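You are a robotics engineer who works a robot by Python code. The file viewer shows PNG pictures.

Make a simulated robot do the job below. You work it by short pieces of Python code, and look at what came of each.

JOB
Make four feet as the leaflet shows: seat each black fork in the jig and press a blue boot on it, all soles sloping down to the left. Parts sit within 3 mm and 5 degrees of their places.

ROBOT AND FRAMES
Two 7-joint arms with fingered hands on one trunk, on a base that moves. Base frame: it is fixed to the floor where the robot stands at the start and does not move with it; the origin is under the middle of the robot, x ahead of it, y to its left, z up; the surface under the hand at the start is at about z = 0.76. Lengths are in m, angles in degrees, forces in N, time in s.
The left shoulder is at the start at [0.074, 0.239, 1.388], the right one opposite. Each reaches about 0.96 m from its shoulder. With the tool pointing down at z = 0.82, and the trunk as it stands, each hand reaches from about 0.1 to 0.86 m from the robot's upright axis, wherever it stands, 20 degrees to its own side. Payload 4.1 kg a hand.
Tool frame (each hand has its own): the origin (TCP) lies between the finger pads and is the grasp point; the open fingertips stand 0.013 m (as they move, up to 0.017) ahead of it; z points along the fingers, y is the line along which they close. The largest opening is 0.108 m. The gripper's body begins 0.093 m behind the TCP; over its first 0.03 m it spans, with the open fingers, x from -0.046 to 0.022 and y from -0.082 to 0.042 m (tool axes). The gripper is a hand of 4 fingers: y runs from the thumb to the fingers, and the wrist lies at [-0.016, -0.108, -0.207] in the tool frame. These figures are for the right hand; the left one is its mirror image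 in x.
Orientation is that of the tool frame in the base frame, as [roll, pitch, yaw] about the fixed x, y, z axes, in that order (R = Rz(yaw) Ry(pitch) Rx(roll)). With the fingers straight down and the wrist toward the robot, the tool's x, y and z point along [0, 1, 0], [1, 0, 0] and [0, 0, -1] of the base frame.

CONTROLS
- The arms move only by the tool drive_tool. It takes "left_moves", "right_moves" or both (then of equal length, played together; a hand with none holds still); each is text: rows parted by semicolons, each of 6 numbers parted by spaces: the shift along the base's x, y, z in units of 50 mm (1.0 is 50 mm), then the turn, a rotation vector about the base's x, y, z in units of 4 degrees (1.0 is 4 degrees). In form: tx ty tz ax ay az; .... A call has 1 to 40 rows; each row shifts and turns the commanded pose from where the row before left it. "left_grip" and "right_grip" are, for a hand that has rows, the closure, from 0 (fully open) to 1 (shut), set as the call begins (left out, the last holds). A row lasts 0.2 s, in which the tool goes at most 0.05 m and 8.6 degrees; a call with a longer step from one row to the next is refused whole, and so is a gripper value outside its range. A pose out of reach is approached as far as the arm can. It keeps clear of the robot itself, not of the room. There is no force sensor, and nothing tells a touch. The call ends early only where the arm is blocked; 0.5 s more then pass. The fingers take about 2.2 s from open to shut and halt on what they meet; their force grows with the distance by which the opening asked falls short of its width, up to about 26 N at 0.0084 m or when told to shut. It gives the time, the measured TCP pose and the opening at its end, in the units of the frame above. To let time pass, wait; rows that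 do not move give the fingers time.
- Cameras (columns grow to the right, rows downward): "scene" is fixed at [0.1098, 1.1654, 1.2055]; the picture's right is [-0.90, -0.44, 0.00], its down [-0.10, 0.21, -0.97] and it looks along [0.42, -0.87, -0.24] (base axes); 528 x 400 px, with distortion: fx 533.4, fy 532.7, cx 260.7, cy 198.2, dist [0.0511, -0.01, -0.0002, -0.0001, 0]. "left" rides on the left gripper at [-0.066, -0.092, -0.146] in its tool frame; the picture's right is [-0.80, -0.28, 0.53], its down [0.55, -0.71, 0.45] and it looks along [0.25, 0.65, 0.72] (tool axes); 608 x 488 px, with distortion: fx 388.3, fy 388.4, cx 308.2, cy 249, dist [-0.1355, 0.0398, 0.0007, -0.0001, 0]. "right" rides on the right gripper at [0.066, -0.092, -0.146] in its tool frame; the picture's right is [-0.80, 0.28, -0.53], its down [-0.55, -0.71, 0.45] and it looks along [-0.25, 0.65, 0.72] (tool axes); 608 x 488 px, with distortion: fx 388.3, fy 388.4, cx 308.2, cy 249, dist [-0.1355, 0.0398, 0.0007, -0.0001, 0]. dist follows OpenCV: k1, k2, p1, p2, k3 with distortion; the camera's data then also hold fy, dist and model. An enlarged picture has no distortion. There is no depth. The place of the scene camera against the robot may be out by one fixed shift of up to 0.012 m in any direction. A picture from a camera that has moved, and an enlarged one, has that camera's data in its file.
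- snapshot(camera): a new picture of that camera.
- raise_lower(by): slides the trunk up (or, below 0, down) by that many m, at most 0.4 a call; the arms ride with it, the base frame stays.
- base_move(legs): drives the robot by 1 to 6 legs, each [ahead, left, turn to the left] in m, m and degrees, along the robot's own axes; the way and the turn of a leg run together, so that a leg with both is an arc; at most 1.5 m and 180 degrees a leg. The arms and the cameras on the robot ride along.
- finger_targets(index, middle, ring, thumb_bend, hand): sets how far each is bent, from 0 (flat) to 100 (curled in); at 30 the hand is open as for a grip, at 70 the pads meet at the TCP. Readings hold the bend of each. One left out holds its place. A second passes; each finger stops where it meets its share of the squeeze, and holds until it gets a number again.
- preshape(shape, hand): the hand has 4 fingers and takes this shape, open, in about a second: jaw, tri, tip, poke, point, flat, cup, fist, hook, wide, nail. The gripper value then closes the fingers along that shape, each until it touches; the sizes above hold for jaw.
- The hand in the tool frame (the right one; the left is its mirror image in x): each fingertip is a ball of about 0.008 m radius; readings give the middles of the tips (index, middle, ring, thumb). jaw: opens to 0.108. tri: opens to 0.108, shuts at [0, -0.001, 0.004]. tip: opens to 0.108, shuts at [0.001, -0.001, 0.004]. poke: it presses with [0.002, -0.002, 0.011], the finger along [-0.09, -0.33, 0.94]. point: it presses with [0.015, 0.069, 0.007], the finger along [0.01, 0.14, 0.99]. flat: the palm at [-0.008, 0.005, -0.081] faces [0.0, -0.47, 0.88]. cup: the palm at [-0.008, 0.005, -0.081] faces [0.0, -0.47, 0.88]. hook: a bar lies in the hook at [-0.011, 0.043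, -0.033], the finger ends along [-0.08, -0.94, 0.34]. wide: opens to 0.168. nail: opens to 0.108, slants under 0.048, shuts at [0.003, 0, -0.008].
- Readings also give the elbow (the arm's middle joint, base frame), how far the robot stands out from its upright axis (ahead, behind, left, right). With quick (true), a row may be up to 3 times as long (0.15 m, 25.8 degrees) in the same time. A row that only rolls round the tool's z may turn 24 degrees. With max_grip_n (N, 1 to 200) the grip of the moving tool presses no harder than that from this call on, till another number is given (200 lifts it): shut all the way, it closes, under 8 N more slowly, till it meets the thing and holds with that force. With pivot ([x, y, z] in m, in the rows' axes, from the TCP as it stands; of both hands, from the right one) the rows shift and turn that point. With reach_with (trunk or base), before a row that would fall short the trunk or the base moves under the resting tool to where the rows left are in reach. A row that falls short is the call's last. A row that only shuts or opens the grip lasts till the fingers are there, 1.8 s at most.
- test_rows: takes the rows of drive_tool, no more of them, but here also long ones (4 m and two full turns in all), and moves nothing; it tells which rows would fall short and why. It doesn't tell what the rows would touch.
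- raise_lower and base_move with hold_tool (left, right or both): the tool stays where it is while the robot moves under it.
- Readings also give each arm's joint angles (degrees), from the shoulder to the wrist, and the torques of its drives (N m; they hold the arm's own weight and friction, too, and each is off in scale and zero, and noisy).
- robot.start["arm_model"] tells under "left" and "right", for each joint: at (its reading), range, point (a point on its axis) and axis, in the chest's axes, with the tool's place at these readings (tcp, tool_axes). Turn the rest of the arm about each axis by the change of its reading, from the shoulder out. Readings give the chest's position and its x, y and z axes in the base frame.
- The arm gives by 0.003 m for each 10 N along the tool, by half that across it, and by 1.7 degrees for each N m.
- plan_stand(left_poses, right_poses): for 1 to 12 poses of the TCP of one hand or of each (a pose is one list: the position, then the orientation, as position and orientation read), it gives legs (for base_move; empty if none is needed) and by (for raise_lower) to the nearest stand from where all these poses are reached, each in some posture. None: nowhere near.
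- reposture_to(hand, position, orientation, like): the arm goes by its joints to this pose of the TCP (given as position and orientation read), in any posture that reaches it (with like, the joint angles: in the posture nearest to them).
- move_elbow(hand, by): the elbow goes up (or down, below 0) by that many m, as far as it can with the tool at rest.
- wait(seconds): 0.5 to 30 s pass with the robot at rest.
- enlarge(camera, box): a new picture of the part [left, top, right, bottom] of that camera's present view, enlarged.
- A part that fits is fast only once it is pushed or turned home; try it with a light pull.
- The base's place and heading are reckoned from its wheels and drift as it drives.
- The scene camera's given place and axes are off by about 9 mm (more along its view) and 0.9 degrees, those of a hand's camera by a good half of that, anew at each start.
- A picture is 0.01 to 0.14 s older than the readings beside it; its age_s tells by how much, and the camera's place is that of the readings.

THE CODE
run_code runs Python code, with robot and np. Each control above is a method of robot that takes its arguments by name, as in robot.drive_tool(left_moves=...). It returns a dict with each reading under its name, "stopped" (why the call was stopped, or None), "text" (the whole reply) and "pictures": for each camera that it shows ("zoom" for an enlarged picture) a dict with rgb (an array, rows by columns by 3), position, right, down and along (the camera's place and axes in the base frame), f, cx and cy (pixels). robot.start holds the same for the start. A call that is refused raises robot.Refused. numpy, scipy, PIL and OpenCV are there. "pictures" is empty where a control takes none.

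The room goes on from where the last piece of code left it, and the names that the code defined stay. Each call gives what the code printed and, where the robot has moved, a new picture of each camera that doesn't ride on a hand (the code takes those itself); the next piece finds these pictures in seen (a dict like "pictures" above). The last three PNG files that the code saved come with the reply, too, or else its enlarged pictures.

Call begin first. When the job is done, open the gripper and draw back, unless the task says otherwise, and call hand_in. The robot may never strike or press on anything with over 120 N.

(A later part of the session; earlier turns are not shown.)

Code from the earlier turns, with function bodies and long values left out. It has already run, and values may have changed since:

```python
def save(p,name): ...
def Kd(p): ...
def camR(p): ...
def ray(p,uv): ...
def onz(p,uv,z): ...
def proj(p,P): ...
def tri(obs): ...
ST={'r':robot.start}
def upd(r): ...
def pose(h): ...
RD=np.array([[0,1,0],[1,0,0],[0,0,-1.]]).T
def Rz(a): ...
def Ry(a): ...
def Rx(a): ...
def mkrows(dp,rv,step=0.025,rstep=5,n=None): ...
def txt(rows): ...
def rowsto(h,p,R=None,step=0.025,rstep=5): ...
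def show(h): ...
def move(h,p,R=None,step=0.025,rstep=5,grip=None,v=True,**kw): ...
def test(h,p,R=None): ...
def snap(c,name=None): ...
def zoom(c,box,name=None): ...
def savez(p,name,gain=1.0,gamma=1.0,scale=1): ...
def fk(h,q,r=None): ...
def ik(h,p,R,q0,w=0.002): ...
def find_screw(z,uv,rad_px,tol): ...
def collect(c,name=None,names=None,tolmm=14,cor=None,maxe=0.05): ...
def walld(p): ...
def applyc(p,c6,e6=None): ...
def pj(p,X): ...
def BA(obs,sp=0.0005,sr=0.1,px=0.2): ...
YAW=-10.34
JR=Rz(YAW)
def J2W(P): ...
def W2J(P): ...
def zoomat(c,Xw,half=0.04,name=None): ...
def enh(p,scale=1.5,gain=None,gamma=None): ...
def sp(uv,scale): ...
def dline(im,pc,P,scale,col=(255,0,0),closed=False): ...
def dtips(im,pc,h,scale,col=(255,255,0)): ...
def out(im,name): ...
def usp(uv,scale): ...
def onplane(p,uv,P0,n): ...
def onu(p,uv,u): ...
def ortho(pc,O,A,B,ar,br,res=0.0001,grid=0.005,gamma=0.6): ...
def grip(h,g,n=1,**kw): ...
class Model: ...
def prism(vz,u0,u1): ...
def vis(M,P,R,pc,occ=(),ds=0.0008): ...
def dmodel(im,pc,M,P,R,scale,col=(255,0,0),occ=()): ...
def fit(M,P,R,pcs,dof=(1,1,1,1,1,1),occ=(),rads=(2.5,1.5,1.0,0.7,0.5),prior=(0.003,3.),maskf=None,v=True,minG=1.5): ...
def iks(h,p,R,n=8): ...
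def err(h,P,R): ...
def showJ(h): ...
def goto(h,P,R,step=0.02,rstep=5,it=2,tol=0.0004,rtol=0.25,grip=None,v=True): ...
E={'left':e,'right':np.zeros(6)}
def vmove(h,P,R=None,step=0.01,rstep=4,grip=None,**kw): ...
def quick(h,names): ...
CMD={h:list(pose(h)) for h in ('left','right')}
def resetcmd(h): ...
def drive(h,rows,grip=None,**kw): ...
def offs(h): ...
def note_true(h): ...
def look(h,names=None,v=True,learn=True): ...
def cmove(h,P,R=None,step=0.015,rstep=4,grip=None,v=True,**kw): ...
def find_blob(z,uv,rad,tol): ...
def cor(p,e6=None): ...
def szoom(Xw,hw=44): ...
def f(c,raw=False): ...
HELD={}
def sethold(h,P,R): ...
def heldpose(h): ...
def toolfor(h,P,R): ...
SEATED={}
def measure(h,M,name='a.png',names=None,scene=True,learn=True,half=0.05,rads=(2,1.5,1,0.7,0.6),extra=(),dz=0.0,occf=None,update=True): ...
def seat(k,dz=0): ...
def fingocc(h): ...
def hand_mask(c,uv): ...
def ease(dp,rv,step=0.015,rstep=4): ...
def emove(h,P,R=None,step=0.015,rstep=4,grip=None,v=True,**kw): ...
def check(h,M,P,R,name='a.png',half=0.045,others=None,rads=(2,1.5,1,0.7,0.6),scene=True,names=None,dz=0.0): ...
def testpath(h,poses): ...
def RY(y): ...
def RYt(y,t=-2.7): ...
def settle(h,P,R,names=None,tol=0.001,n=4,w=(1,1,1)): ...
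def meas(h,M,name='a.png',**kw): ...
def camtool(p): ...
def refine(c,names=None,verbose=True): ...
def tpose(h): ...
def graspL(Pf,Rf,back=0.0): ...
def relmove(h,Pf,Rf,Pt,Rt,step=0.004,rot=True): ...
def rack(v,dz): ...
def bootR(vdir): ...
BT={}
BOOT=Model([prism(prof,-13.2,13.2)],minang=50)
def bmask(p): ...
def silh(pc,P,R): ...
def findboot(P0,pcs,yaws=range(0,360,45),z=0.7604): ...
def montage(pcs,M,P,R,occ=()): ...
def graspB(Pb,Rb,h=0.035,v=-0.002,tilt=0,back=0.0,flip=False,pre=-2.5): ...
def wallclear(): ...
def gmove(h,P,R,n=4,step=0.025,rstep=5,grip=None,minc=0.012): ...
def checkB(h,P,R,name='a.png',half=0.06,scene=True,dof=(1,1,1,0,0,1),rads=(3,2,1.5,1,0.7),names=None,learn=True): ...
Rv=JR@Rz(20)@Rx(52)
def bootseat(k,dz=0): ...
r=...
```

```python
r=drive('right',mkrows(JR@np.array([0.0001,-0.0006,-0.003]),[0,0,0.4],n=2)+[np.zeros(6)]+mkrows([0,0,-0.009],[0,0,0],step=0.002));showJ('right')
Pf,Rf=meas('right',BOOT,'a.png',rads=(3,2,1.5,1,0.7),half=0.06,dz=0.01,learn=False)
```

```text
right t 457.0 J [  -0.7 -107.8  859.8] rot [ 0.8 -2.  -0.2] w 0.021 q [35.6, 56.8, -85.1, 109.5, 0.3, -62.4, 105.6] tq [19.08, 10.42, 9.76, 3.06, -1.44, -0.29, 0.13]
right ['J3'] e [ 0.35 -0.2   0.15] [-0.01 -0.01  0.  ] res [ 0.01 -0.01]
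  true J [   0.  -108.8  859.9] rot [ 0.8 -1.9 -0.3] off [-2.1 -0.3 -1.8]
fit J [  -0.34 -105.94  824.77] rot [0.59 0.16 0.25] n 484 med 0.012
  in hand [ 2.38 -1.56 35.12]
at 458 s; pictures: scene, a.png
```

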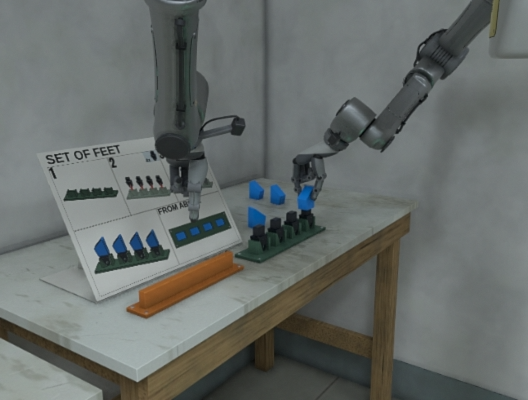

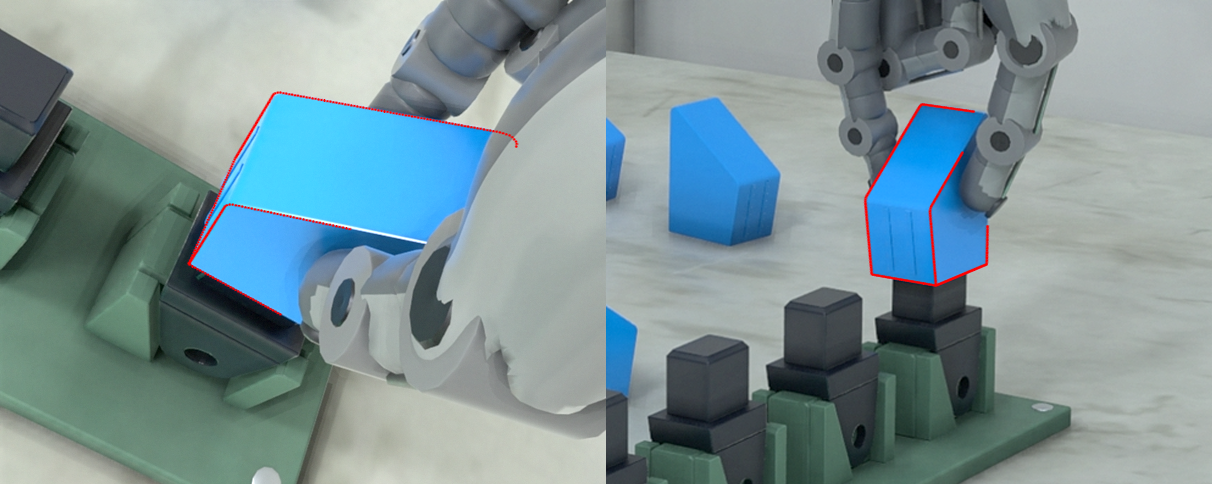

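```python
r=grip('right',1.0,2,max_grip_n=22)
for d in (0.007,0.005,0.0055):
    r=drive('right',mkrows([0,0,-d],[0,0,0],step=0.002));showJ('right')
    Pf,Rf=meas('right',BOOT,'a.png',rads=(4,3,2,1.5,1,0.7),half=0.06,dz=0.01,learn=False)
    print('cmd z',round((CMD['right'][0][2]+offs('right')[2])*1e3,1),ST['r']['right_fingertips'])
    if r['stopped'] or HELD['right'][0][2]<0.032: break
```

```text
grip 1.0 w 0.0199 [62.0, 100.0, 100.0, 62.0] [[0.0009, 0.0183, 0.0041], [-0.0092, -0.0021, -0.0644], [-0.0272, -0.0039, -0.0709], [-0.0007, -0.0194, 0.003]] None
right t 459.8 J [  -0.2 -109.8  853.8] rot [ 0.8 -2.  -0.2] w 0.0199 q [35.1, 56.3, -85.0, 108.5, -0.2, -61.8, 105.7] tq [18.58, 10.51, 9.6, 3.0, -1.46, -0.34, 0.11]
right ['J3'] e [ 0.14  0.22 -0.07] [ 0.01 -0.   -0.  ] res [-0.01 -0.01]
  true J [   0.  -109.5  854. ] rot [ 0.8 -2.  -0.2] off [-2.1 -0.3 -1.8]
fit J [   0.03 -106.95  818.7 ] rot [ 0.09 -0.43 -0.65] n 500 med 0.007
  in hand [ 2.08 -1.23 35.29]
cmd z 852.1 [[0.0009, 0.0183, 0.0041], [-0.0092, -0.0021, -0.0644], [-0.0272, -0.0039, -0.0709], [-0.0007, -0.0194, 0.003]]
right t 461.4 J [  -1.9 -109.4  846.5] rot [ 0.8 -2.  -0.2] w 0.0199 q [35.2, 56.0, -86.0, 107.6, -1.0, -61.2, 106.8] tq [17.6, 10.14, 9.22, 3.2, -1.23, -0.36, 0.09]
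right ['J3'] e [0.34 0.06 0.04] [ 0.   -0.01  0.  ] res [ 0.   -0.01]
  true J [  -1.1 -109.7  847.3] rot [ 0.8 -2.  -0.2] off [-2.1 -0.3 -1.7]
fit J [  -0.9  -106.69  812.4 ] rot [ 1.06 -0.84 -0.43] n 486 med 0.014
  in hand [ 2.57 -1.07 34.9 ]
cmd z 847.1 [[0.0009, 0.0183, 0.0041], [-0.0092, -0.0021, -0.0644], [-0.0272, -0.0039, -0.0709], [-0.0007, -0.0194, 0.003]]
right t 463.0 J [  -1.1 -109.3  843.6] rot [ 0.9 -2.1 -0.2] w 0.02 q [34.9, 55.5, -85.9, 106.7, -1.3, -60.8, 106.8] tq [15.46, 10.25, 7.34, 1.94, -0.45, -0.64, 0.04]
right ['J3'] e [-0.46  0.48 -0.29] [ 0.01  0.01 -0.01] res [-0.02  0.01]
  true J [  -0.6 -108.5  844.3] rot [ 0.9 -2.1 -0.2] off [-2.1 -0.3 -1.7]
fit J [  -0.17 -105.91  809.05] rot [ 0.53 -0.75 -0.47] n 497 med 0.102
  in hand [ 2.07 -0.91 35.3 ]
cmd z 841.7 [[0.0009, 0.0183, 0.0041], [-0.0092, -0.0021, -0.0644], [-0.0272, -0.0039, -0.0709], [-0.0007, -0.0194, 0.003]]
at 463 s; pictures: scene, a.png
```

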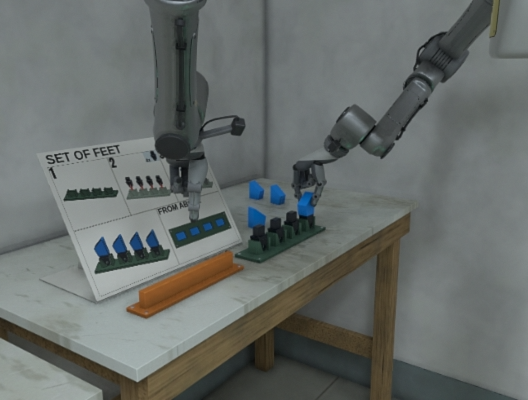

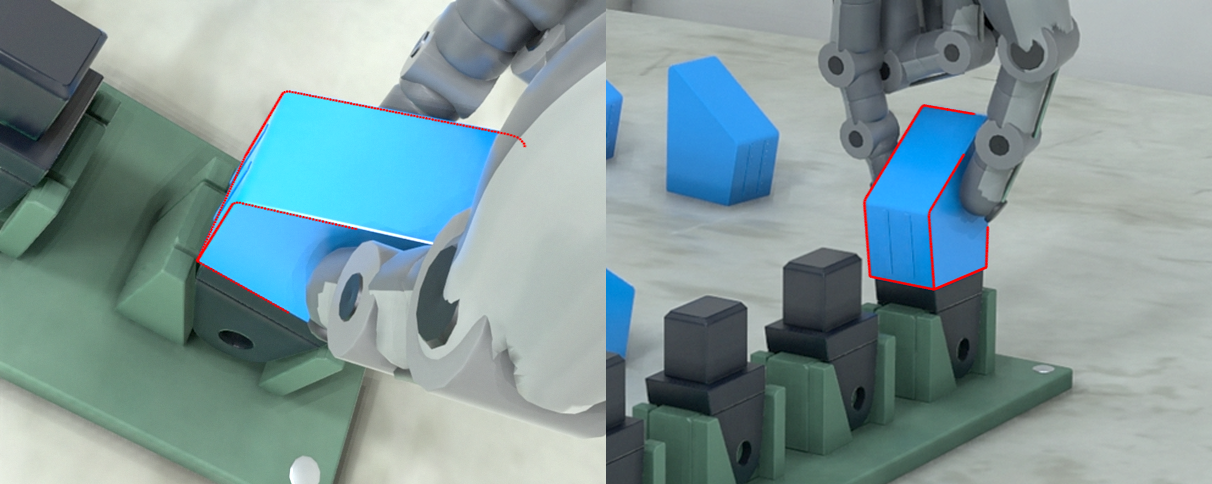

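```python
def jac(h):
    q=np.array(ST['r'][h+'_joint angles']);p0=fk(h,q)[0];J=[]
    for i in range(7):
        d=q.copy();d[i]+=0.1;J.append((fk(h,d)[0]-p0)/np.radians(0.1))
    return np.array(J)
def force(h,t0):
    dt=np.array(ST['r'][h+'_joint torques'])-t0;w=1/np.array([0.4,0.4,0.25,0.2,0.08,0.06,0.05])
    return np.round(JR.T@np.linalg.lstsq(jac(h)*w[:,None],dt*w,rcond=None)[0],1)
T0=np.array([18.8,10.45,9.7,3.03,-1.45,-0.32,0.12])
print(force('right',T0))
for d in (0.002,0.002,0.002):
    r=drive('right',mkrows([0,0,-d],[0,0,0],step=0.001));showJ('right')
    Pf,Rf=meas('right',BOOT,'a.png',rads=(3,2,1.5,1,0.7),half=0.06,dz=0.01,learn=False)
    print('cmd z',round((CMD['right'][0][2]+offs('right')[2])*1e3,1),'F',force('right',T0),ST['r']['right_fingertips'][0],ST['r']['right_fingertips'][3])
    if r['stopped'] or HELD['right'][0][2]<0.032: break
```

```text
[-1.  -1.6 -5.4]
right t 464.4 J [  -1.  -108.8  843.1] rot [ 0.9 -2.1 -0.2] w 0.02 q [34.9, 55.4, -85.8, 106.5, -1.3, -60.7, 106.7] tq [14.13, 10.61, 6.39, 1.26, 0.04, -0.51, -0.01]
right ['J3'] e [ 0.47  0.62 -0.11] [ 0.01 -0.01 -0.  ] res [-0.02 -0.02]
  true J [  -0.4 -108.2  843.1] rot [ 0.7 -2.2 -0.2] off [-2.1 -0.3 -1.7]
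fit J [  -0.18 -105.73  808.83] rot [-0.65 -0.76 -0.74] n 499 med 0.011
  in hand [ 2.01 -1.15 34.3 ]
cmd z 839.7 F [-0.8 -1.8 -8.3] [0.0009, 0.0183, 0.0041] [-0.0017, -0.0178, 0.0026]
right t 465.8 J [   0.2 -107.6  842.2] rot [ 0.9 -2.2 -0.2] w 0.0203 q [34.9, 55.3, -85.8, 106.3, -1.3, -60.5, 106.7] tq [13.25, 10.07, 5.87, 0.94, 0.35, -0.53, -0.03]
right ['J3'] e [ 0.53  0.73 -0.12] [ 0.01 -0.01 -0.  ] res [-0.02 -0.02]
  true J [   0.1 -108.1  842.8] rot [ 0.8 -2.2 -0.2] off [-2.1 -0.3 -1.7]
fit J [  -0.01 -105.65  808.79] rot [-0.78 -0.42 -0.75] n 493 med 0.007
  in hand [ 1.95 -1.43 34.  ]
cmd z 837.7 F [ -0.5  -1.6 -10.8] [0.0009, 0.0183, 0.0041] [-0.0006, -0.018, 0.0029]
right t 467.2 J [   0.1 -107.   842. ] rot [ 0.9 -2.3 -0.2] w 0.0208 q [34.8, 55.2, -85.7, 106.1, -1.4, -60.6, 106.7] tq [11.37, 8.58, 4.64, 1.0, 0.86, -0.14, -0.01]
right ['J3'] e [ 0.37 -0.42  0.26] [-0.01 -0.    0.01] res [ 0.02 -0.01]
  true J [   0.5 -107.7  842.2] rot [ 0.8 -2.2 -0.2] off [-2.1 -0.3 -1.7]
fit J [   0.27 -105.54  808.64] rot [-1.11 -0.31 -0.78] n 491 med 0.014
  in hand [ 1.7  -1.56 33.55]
cmd z 835.7 F [ -0.5   0.2 -15.9] [0.0009, 0.0183, 0.0041] [-0.0019, -0.0188, 0.0025]
at 468 s; pictures: scene, a.png
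```

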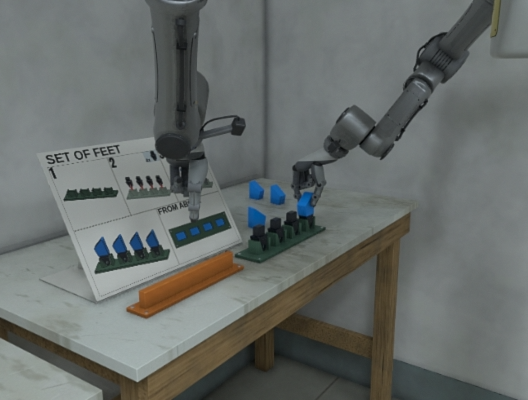

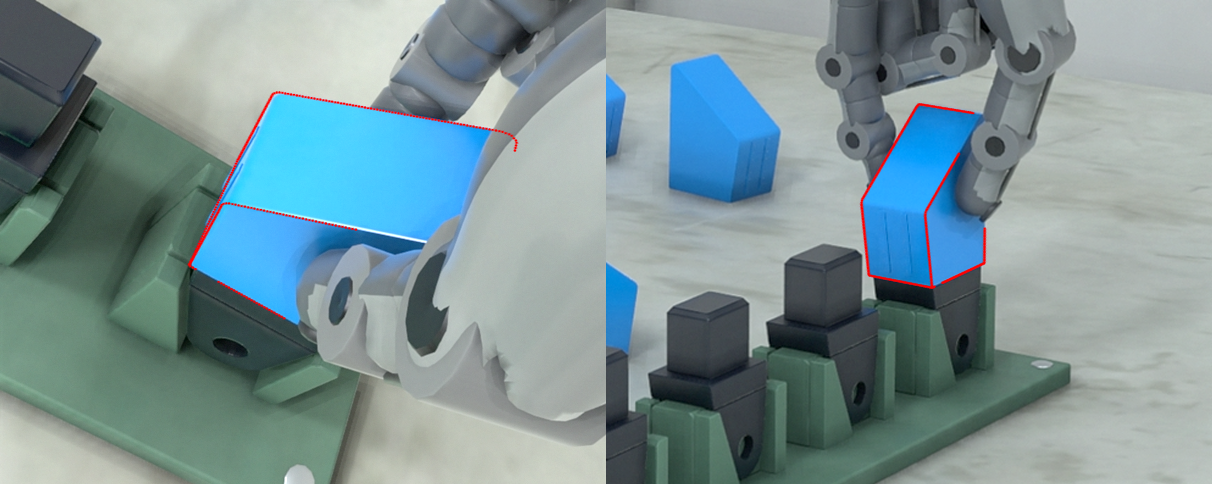

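```python
out(enh(szoom(bootseat(4)),1.6,gamma=0.6),'b.png')
r=drive('right',mkrows([0,0,0.012],[0,0,0],step=0.002));showJ('right')
Pf,Rf=meas('right',BOOT,'a.png',rads=(3,2,1.5,1,0.7),half=0.06,dz=0.01,learn=False);print(force('right',T0))
out(enh(szoom(bootseat(4)),1.6,gamma=0.6),'c.png')
```

```text
right t 469.4 J [   1.4 -109.6  845. ] rot [ 0.8 -2.  -0.5] w 0.0207 q [34.8, 55.7, -85.3, 107.3, -0.8, -61.4, 106.4] tq [21.24, 10.49, 10.66, 3.39, -2.0, -0.2, 0.07]
right ['J3'] e [ 1.13 -0.13  0.17] [-0.   -0.01  0.01] res [ 0.01 -0.02]
  true J [   0.3 -109.2  847.8] rot [ 0.7 -2.  -0.6] off [-2.1 -0.3 -1.7]
fit J [   0.1  -105.23  811.74] rot [ 1.24 -0.01  2.35] n 503 med 0.186
  in hand [ 3.52 -1.51 36.12]
[0.  0.8 2.4]
at 470 s; pictures: scene, b.png, a.png, c.png
```

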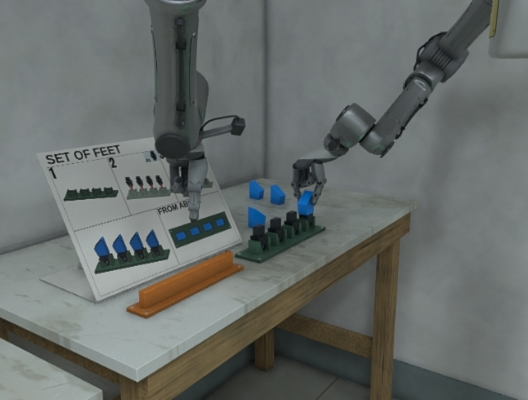

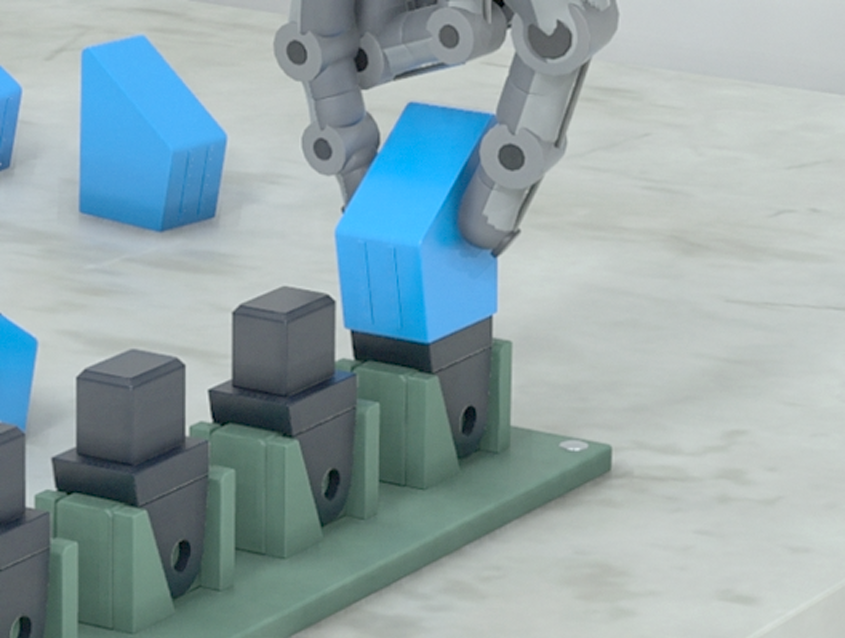

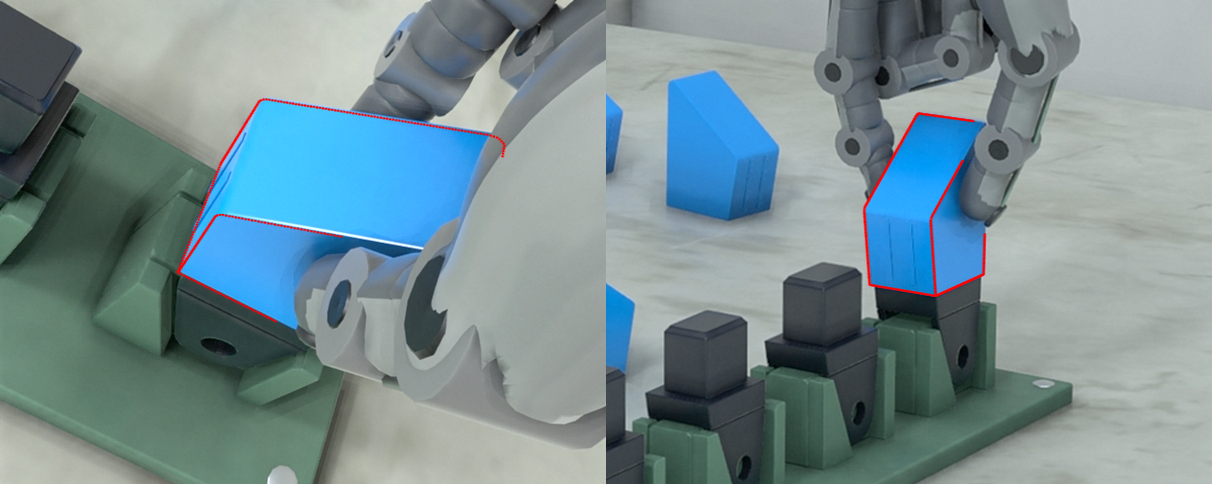

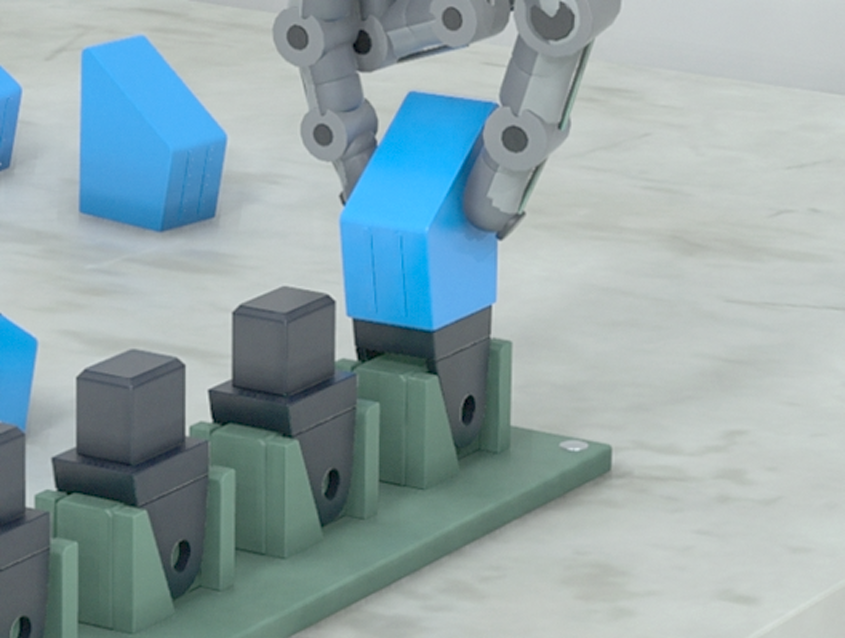

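```python
r=drive('right',mkrows(JR@np.array([0,-0.0005,-0.008]),[0,0,-1.2],step=0.002));upd(robot.wait(seconds=0.5));print(force('right',T0))
r=drive('right',mkrows([0,0,0.003],[0,0,0],step=0.002))
r=grip('right',0.55,3)
r=drive('right',ease([0,0,0.045],[0,0,0],step=0.008))
r=emove('right',J2W([-0.03,-0.15,0.90]),RY(10))
Pf,Rf=checkB('right',bootseat(4),JR,dof=(1,1,1,1,1,1));SEATED['B4']=(BOOT,Pf,Rf)
out(enh(szoom(bootseat(4)),1.6,gamma=0.6),'b.png')
```

```text
[-1.4 -0.6 -6.3]
grip 0.55 w 0.0475 [51.0, 93.0, 95.0, 52.0] [[0.001, 0.0325, 0.0052], [-0.0088, -0.004, -0.0502], [-0.0269, -0.0089, -0.06], [-0.0029, -0.0326, 0.0027]] None
right t 478.0 J [ -32.3 -150.4  898.9] rot [ 0.2  0.1 10.1] w 0.0475 q [35.4, 68.4, -86.7, 118.3, 0.0, -53.4, 98.9] tq [16.5, 12.56, 9.8, 2.81, -1.25, -0.22, 0.12]
right ['J2', 'J3'] e [-0.07  0.74 -0.25] [0.02 0.01 0.  ] res [-0.04  0.03  0.   -0.03]
  true J [ -31.6 -151.5  899.6] rot [ 0.3 -0.1 10. ] off [-3.1 -1.  -2. ]
fit J [  -0.04 -105.45  808.79] rot [-0.28 -0.15  0.2 ] n 701 med 0.011
at 478 s; pictures: scene, a.png, b.png
```

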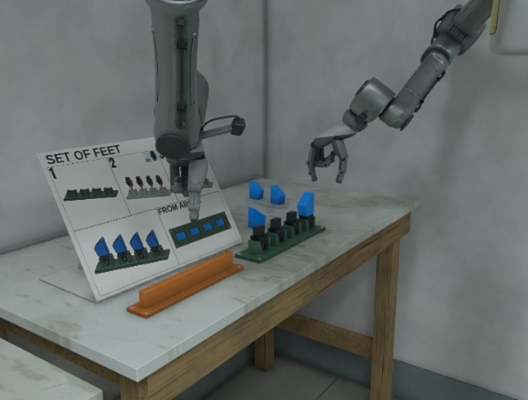

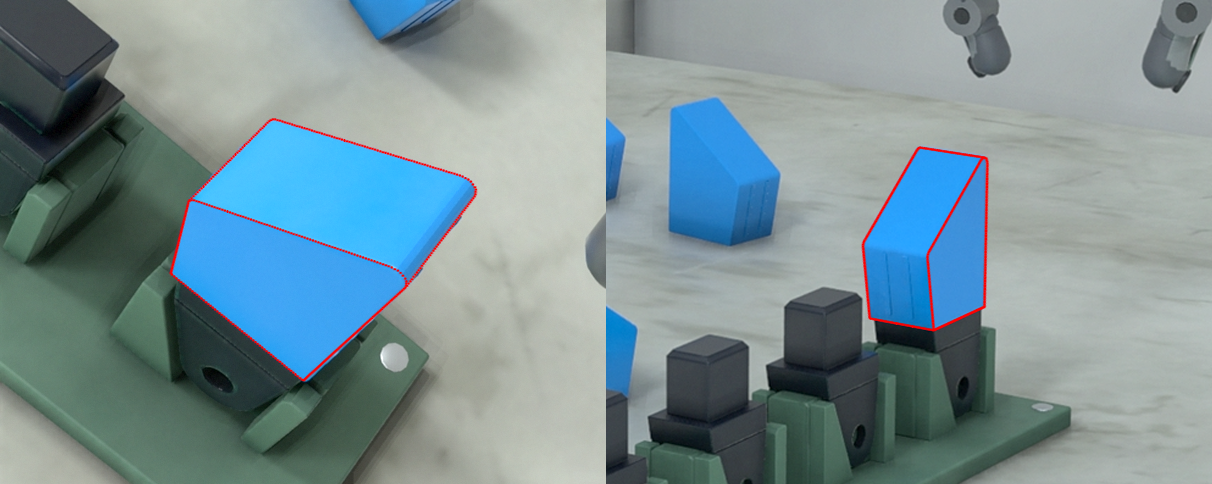

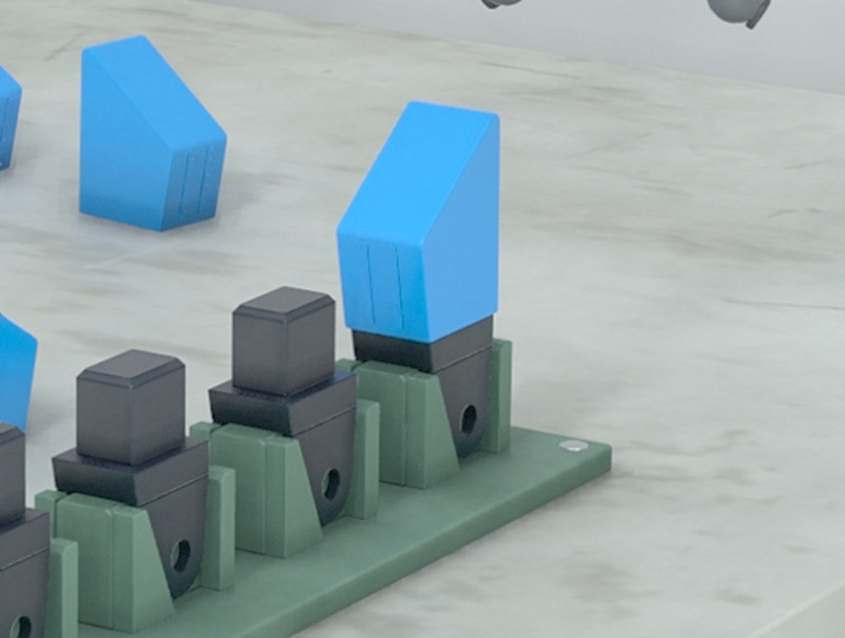

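```python
PS=J2W([-0.01,-0.26,0.7605])
for hd in (105,115):
    Rs=JR@Rz(hd)
    r=testpath('right',[graspB(*BT[1],h=0.03,flip=True,back=0.1),graspB(*BT[1],h=0.03,flip=True),graspB(*BT[1],h=0.03,flip=True,back=0.03),graspB(J2W([0.10,-0.24,0.79]),JR@Rz(140),h=0.03,flip=True),graspB(PS,Rs,h=0.03,flip=True,back=0.03),graspB(PS,Rs,h=0.03,flip=True),graspB(PS,Rs,h=0.03,flip=True,back=0.06),graspB(PS,JR@Rz(20),h=0.03,back=0.07),graspB(PS,Rs,h=0.032,back=0.07),graspB(PS,Rs,h=0.032)])
```

```text
19 every row is in reach
right fingertips at the last pose, as now bent (base frame): [[0.535, -0.221, 0.792], [0.547, -0.258, 0.846], [0.565, -0.261, 0.855], [0.543, -0.285, 0.791]]
18 every row is in reach
right fingertips at the last pose, as now bent (base frame): [[0.529, -0.221, 0.792], [0.548, -0.256, 0.846], [0.566, -0.255, 0.855], [0.548, -0.283, 0.791]]
at 478 s; pictures: scene
```

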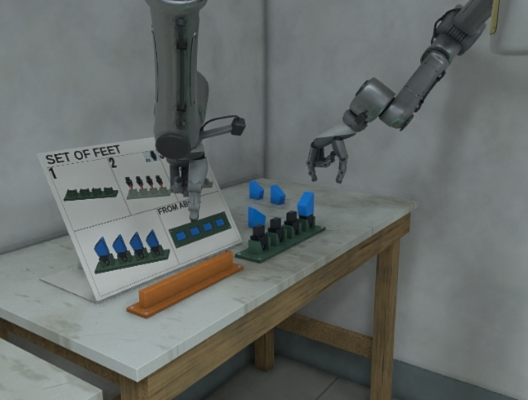

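```python
def pickB(k,h=0.032,flip=False,tilt=0,v=-0.002,name='a.png',scene=True):
    kw=dict(h=h,flip=flip,tilt=tilt,v=v)
    BT[k]=checkB('right',*BT[k],name,scene=scene)
    r=emove('right',*graspB(*BT[k],back=0.025,**kw),step=0.012)
    if r['stopped']: return False
    BT[k]=checkB('right',*BT[k],name,scene=scene)
    Pp,Rp=graspB(*BT[k],**kw)
    r=emove('right',Pp,Rp,step=0.006)
    if r['stopped']: return False
    d=settle('right',Pp,Rp,tol=0.0015,n=3);print(wallclear())
    return np.linalg.norm(d)<0.003
def liftB(k,name='b.png'):
    r=grip('right',1.0,1,max_grip_n=12); r=grip('right',1.0,2)
    sethold('right',*BT[k])
    r=drive('right',ease([0,0,0.010],[0,0,0],step=0.004)); showJ('right')
    upd(robot.wait(seconds=1.5))
    return meas('right',BOOT,name,rads=(3,2,1.5,1,0.7),half=0.06,dz=0.02)
r=emove('right',*graspB(*BT[1],h=0.03,flip=True,back=0.11),step=0.025,rstep=5)
r=emove('right',*graspB(*BT[1],h=0.03,flip=True,back=0.07),step=0.02,rstep=5)
ok=pickB(1,h=0.029,flip=True);print(ok)
if ok: Pf,Rf=liftB(1)
```

```text
right t 480.8 J [130.4 -65.2 905. ] rot [  0.1  -2.6 -18.5] w 0.0471 q [48.2, 44.2, -79.9, 92.8, 18.5, -73.1, 107.0] tq [26.82, 8.69, 11.07, 2.06, -1.66, -0.28, 0.17]
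right t 481.9 J [130.6 -66.4 864. ] rot [  0.1  -2.6 -18.5] w 0.0471 q [46.5, 41.6, -81.9, 86.4, 16.0, -68.5, 108.5] tq [26.39, 7.72, 10.83, 1.7, -1.63, -0.41, 0.16]
no screws
  true J [131.3 -68.  864.9] rot [  0.1  -2.6 -18.5] off [-3.2 -1.9 -0.6]
fit J [132.19 -67.53 760.81] rot [  0.     0.   158.98] n 648 med 0.228
right t 483.8 J [133.1 -64.6 816.9] rot [ -0.   -2.6 -21.1] w 0.0471 q [44.1, 36.0, -81.9, 76.7, 13.6, -65.4, 110.5] tq [26.42, 7.21, 9.81, 1.56, -1.55, -0.37, 0.15]
no screws
  true J [133.6 -64.5 818.2] rot [  0.1  -2.8 -21.1] off [-2.6 -1.4 -0.8]
fit J [132.37 -67.56 760.96] rot [  0.     0.   157.17] n 553 med 0.226
right t 485.8 J [133.8 -63.9 791.4] rot [  0.   -2.4 -22.8] w 0.0471 q [43.5, 33.2, -83.1, 71.3, 13.4, -63.3, 112.3] tq [27.03, 7.14, 9.18, 1.37, -1.44, -0.39, 0.13]
no screws
  err [-0.3  2.3 -1.1] 0.27
no screws
  err [-0.3  1.5 -1.1] 0.17
no screws
  err [0.4 0.  1.3] 0.18
(np.float64(0.315), np.float64(0.389), np.float64(0.625))
True
grip 1.0 w 0.0222 [64.0, 96.0, 98.0, 59.0] [[0.0, 0.0151, 0.0038], [-0.009, -0.0034, -0.0564], [-0.0271, -0.0069, -0.0645], [-0.0007, -0.0229, 0.0033]] None
grip 1.0 w 0.0211 [64.0, 100.0, 100.0, 59.0] [[0.0, 0.0151, 0.0038], [-0.0092, -0.0022, -0.0632], [-0.027, -0.005, -0.071], [-0.0007, -0.0229, 0.0033]] None
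  in hand [-2.21 -2.7  33.96]
right t 492.2 J [132.5 -66.7 803.8] rot [  0.   -2.4 -22.8] w 0.0211 q [43.6, 34.5, -82.5, 73.7, 13.6, -64.6, 111.8] tq [27.39, 7.04, 9.52, 1.51, -1.4, -0.38, 0.14]
no screws
  true J [133.7 -67.2 803.3] rot [  0.1  -2.5 -22.6] off [-2.5 -0.2 -1.4]
fit J [129.95 -65.77 770.93] rot [ -2.04  -0.64 155.32] n 537 med 0.129
  in hand [-0.17 -5.47 32.21]
at 494 s; pictures: scene, a.png, b.png
```

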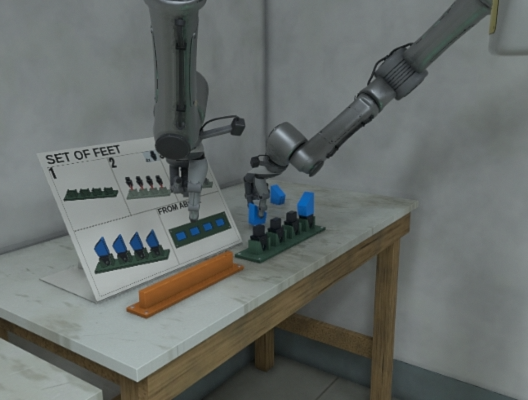

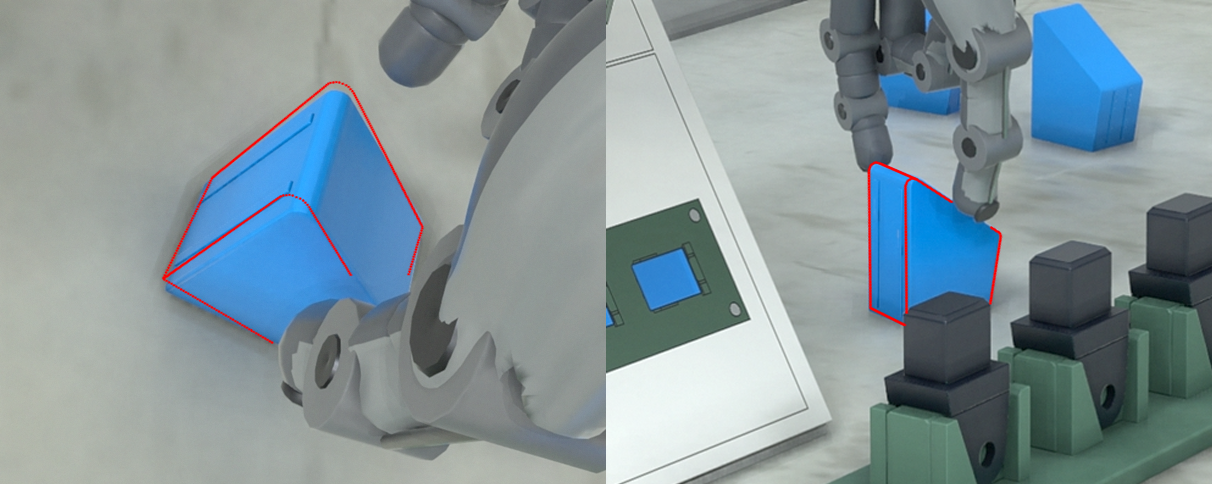

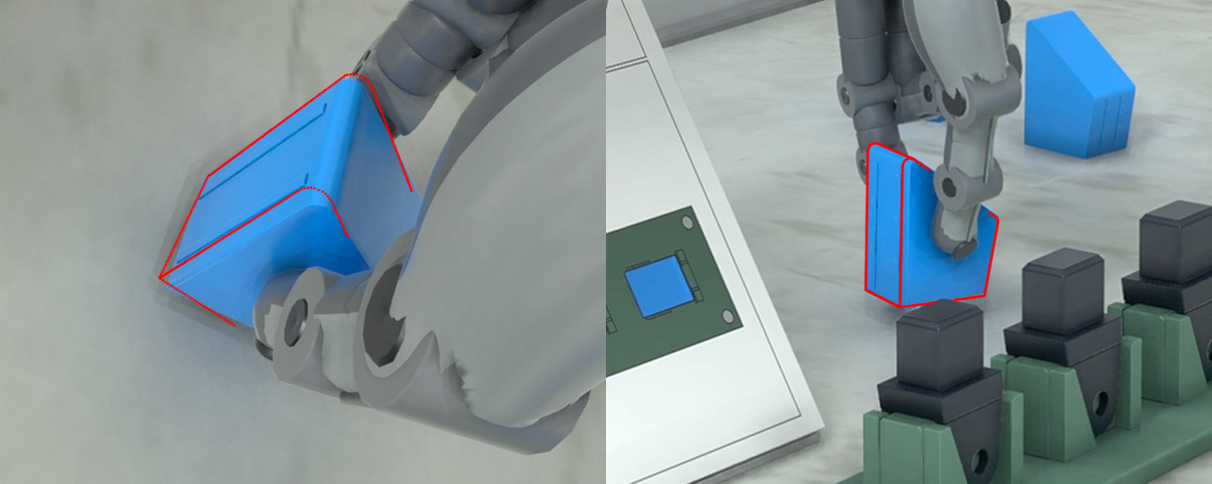

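```python
Rs=JR@Rz(110)
r=drive('right',ease([0,0,0.025],[0,0,0],step=0.008))
r=emove('right',*toolfor('right',J2W([0.11,-0.24,0.795]),JR@Rz(150)),step=0.018)
if not r['stopped']:
    r=emove('right',*toolfor('right',PS+[0,0,0.02],Rs),step=0.018);print(r['right_elbow'],wallclear())
    Pf,Rf=meas('right',BOOT,'a.png',rads=(5,3,2,1.5,1,0.7),half=0.06,dz=0.02)
```

```text
right t 498.9 J [ 112.9 -240.1  826. ] rot [ -2.1  -3.1 -27.9] w 0.0211 q [37.3, 53.3, -79.5, 84.7, 13.5, -61.3, 112.0] tq [22.79, 12.11, 9.98, 1.1, -1.46, -0.42, 0.17]
right t 501.9 J [  -8.1 -263.3  811.8] rot [ -2.2  -3.3 -67.9] w 0.0211 q [27.3, 50.2, -70.9, 96.3, 21.0, -94.1, 140.5] tq [18.63, 10.42, 8.92, 2.41, -1.6, -0.8, 0.09]
[0.2729, -0.3441, 1.1616] (np.float64(0.187), np.float64(0.261), np.float64(0.504))
no screws
  true J [  -9.8 -265.5  813.7] rot [ -2.3  -3.3 -68. ] off [-4.8 -2.1 -0.8]
fit J [ -12.16 -263.04  780.2 ] rot [  0.4    1.29 108.19] n 473 med 0.23
  in hand [ 0.12 -5.1  33.29]
at 502 s; pictures: scene, a.png
```

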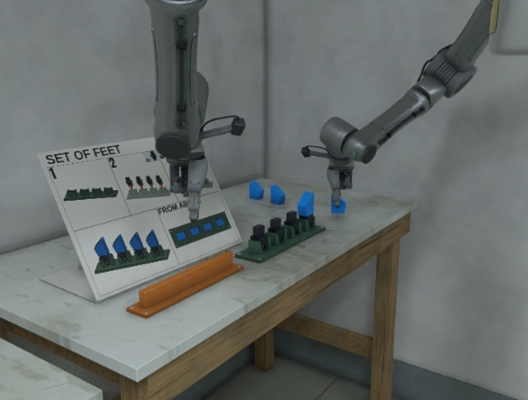

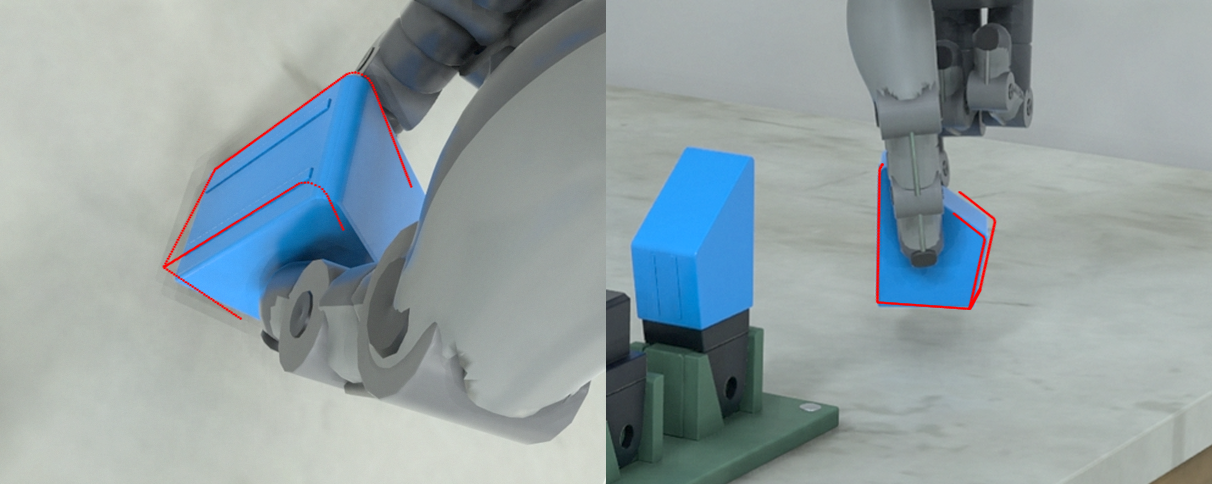

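```python
Rt=Rz(YAW-68)@Ry(-2.5)@RD
p,_=tpose('right');r=emove('right',np.array([p[0],p[1],0.802]),Rt,step=0.006);upd(robot.wait(seconds=0.5));T1=np.array(ST['r']['right_joint torques'])
out(enh(szoom(PS+[0,0,0.02]),1.4),'b.png')
r=drive('right',mkrows([0,0,-0.0075],[0,0,0],step=0.002));upd(robot.wait(seconds=0.5));showJ('right');print(force('right',T1))
out(enh(szoom(PS+[0,0,0.02]),1.4),'c.png')
```

```text
right t 503.5 J [  -8.  -264.3  802. ] rot [  0.2  -2.4 -68.2] w 0.0211 q [25.9, 50.2, -70.8, 95.3, 18.9, -90.9, 141.9] tq [18.71, 11.25, 9.28, 2.61, -1.44, -0.67, 0.09]
right t 505.8 J [  -8.8 -264.1  792.9] rot [  0.3  -2.6 -68.1] w 0.0211 q [25.5, 49.5, -71.1, 94.1, 18.3, -90.1, 142.1] tq [17.69, 11.17, 8.91, 2.42, -1.42, -0.68, 0.13]
[-0.  -0.1 -0.6]
at 506 s; pictures: scene, b.png, c.png
```

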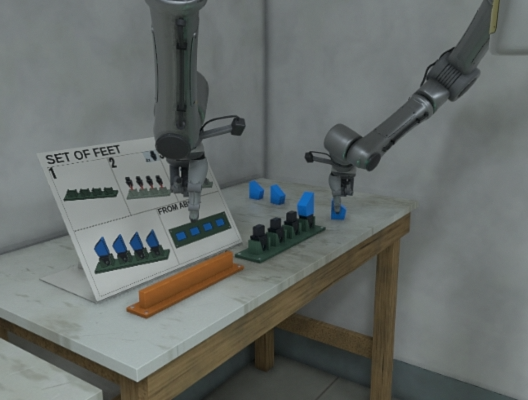

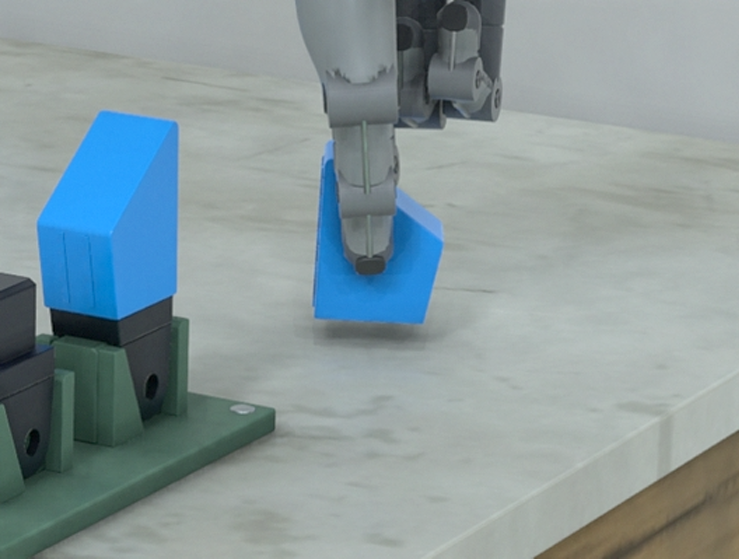

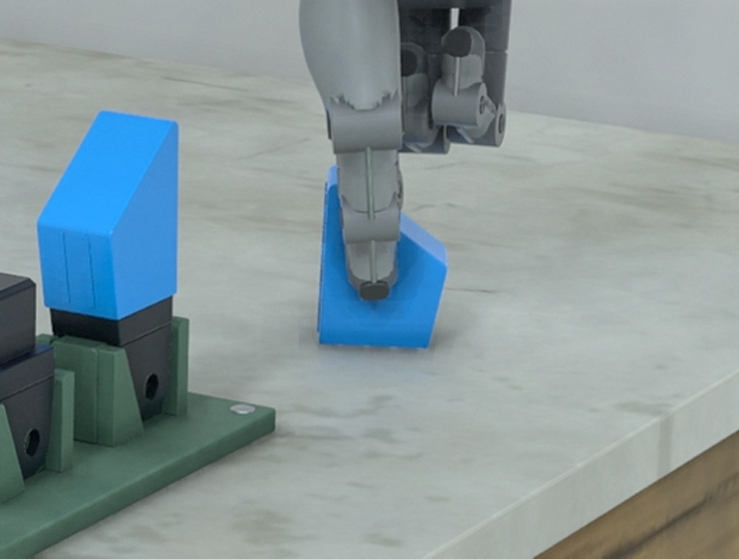

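```python
r=drive('right',mkrows([0,0,-0.0008],[0,0,0],n=1)+[np.zeros(6)])
r=grip('right',0.55,3)
r=drive('right',ease([0,0,0.075],[0,0,0],step=0.01))
r=gmove('right',J2W([-0.03,-0.27,0.885]),RY(20),n=2,rstep=7)
upd(robot.wait(seconds=0.5));look('right')
P0=J2W([-0.012,-0.263,0.785]);pcs=[cor(zoomat('right',P0,0.06),E['right']),cor(szoom(P0))]
P,R=findboot(P0,pcs,yaws=(110,));BT[1]=fit(BOOT,P,R,pcs,dof=(1,1,1,0,0,1),occ=fingocc('right'),rads=(2,1.5,1,0.7));out(montage(pcs,BOOT,*BT[1]),'b.png')
if not r['stopped']:
    r=gmove('right',*graspB(*BT[1],back=0.08),n=3,rstep=7)
```

```text
grip 0.55 w 0.0505 [52.0, 93.0, 95.0, 51.0] [[0.0, 0.032, 0.0036], [-0.0096, -0.0033, -0.0511], [-0.0274, -0.0081, -0.0605], [-0.0034, -0.0326, 0.0028]] None
  wall (np.float64(0.104), np.float64(0.177), np.float64(0.425)) elbow [0.2319, -0.4218, 1.2542] [26.2, 69.6, -78.2, 112.9, 4.1, -66.8, 118.2]
  wall (np.float64(0.073), np.float64(0.148), np.float64(0.336)) elbow [0.2062, -0.4467, 1.3159] [27.2, 80.0, -82.6, 107.4, -8.8, -24.8, 96.3]
right t 515.3 J [ -28.9 -270.1  883.5] rot [ 0.3  0.4 20.1] w 0.0505 q [27.2, 80.0, -82.6, 107.4, -8.8, -24.8, 96.3] tq [13.07, 15.94, 9.54, 1.14, -0.65, -0.13, 0.16]
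right ['J2', 'J3'] e [ 0.18  0.13 -0.12] [ 0.    0.01 -0.02] res [-0.06  0.12  0.04 -0.11]
  true J [ -30.1 -270.3  885. ] rot [ 0.3  0.3 19.8] off [-3.  -1.  -1.4]
sil 0.054
fit J [ -11.03 -262.75  760.8 ] rot [  0.     0.   116.41] n 703 med 0.101
  wall (np.float64(0.084), np.float64(0.155), np.float64(0.293)) elbow [0.2222, -0.4419, 1.3206] [32.3, 79.4, -85.6, 94.5, -14.2, 6.9, 78.9]
  wall (np.float64(0.107), np.float64(0.18), np.float64(0.278)) elbow [0.2647, -0.4245, 1.306] [39.3, 73.7, -88.1, 77.5, -25.5, 37.7, 66.9]
  wall (np.float64(0.138), np.float64(0.23), np.float64(0.299)) elbow [0.3231, -0.3848, 1.2861] [47.1, 64.8, -92.2, 60.8, -34.1, 63.7, 48.5]
right t 521.8 J [  -7.9 -264.6  878.8] rot [  0.6  -2.5 116.5] w 0.0505 q [47.1, 64.8, -92.2, 60.8, -34.1, 63.7, 48.5] tq [23.66, 13.75, 8.65, -1.36, 1.22, 0.3, 0.14]
at 522 s; pictures: scene, b.png
```

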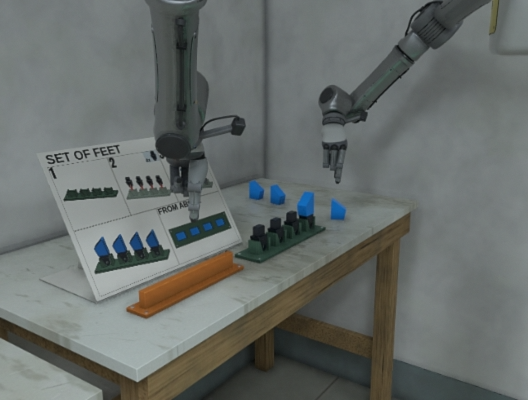

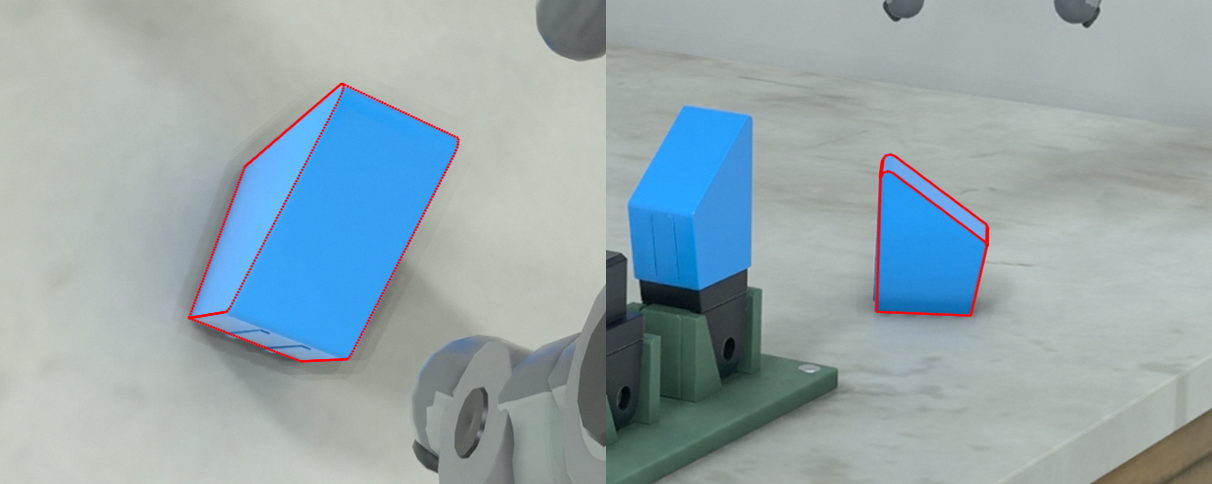

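```python
r=testpath('right',[graspB(*BT[1])])
ok=pickB(1,h=0.032);print(ok)
if ok: Pf,Rf=liftB(1)
```

```text
1 every row is in reach
right fingertips at the last pose, as now bent (base frame): [[0.527, -0.224, 0.795], [0.547, -0.258, 0.849], [0.565, -0.257, 0.857], [0.547, -0.285, 0.793]]
no screws
  true J [  -8.1 -263.2  879.6] rot [  0.6  -2.6 116.3] off [-2.7  0.2 -1.1]
fit J [ -11.46 -261.43  761.16] rot [  0.    0.  116.3] n 670 med 0.086
right t 523.9 J [ -10.  -261.   820.2] rot [ -0.2  -2.5 116.2] w 0.0505 q [43.0, 58.0, -91.8, 51.6, -32.4, 63.2, 43.1] tq [23.13, 14.82, 8.27, -1.13, 1.1, 0.32, 0.13]
no screws
  true J [ -10.2 -260.9  820.9] rot [ -0.1  -2.5 116.4] off [-3.1  0.2 -1.7]
fit J [ -10.94 -262.74  760.63] rot [  0.     0.   116.02] n 576 med 0.111
right t 526.0 J [  -9.1 -261.2  796.6] rot [ -0.1  -2.7 115.8] w 0.0505 q [41.4, 54.3, -91.7, 45.6, -31.1, 64.3, 40.7] tq [22.78, 14.21, 7.44, -1.4, 1.19, 0.27, 0.12]
no screws
  err [-0.7 -0.5 -0.5] 0.24
(np.float64(0.153), np.float64(0.264), np.float64(0.3))
True
grip 1.0 w 0.0224 [63.0, 97.0, 99.0, 61.0] [[0.0005, 0.017, 0.0041], [-0.0094, -0.0037, -0.0579], [-0.027, -0.0082, -0.0656], [-0.0005, -0.0206, 0.0033]] None
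grip 1.0 w 0.022 [63.0, 100.0, 100.0, 61.0] [[0.0005, 0.017, 0.0041], [-0.0092, -0.0034, -0.0633], [-0.0268, -0.0035, -0.0713], [-0.0005, -0.0206, 0.0033]] None
  in hand [ 1.27 -2.27 35.22]
right t 531.0 J [  -9.4 -261.4  807.4] rot [ -0.1  -2.7 115.8] w 0.022 q [41.9, 55.9, -91.6, 48.1, -31.7, 63.8, 41.8] tq [22.6, 13.85, 7.78, -1.63, 1.3, 0.44, 0.09]
no screws
  true J [ -10.1 -260.5  806.7] rot [ -0.1  -2.6 115.9] off [-3.5  0.3 -1.7]
fit J [ -10.77 -262.92  772.08] rot [ -0.57  -0.37 116.5 ] n 478 med 0.102
  in hand [ 1.66 -3.46 34.48]
at 533 s; pictures: scene, a.png, b.png
```

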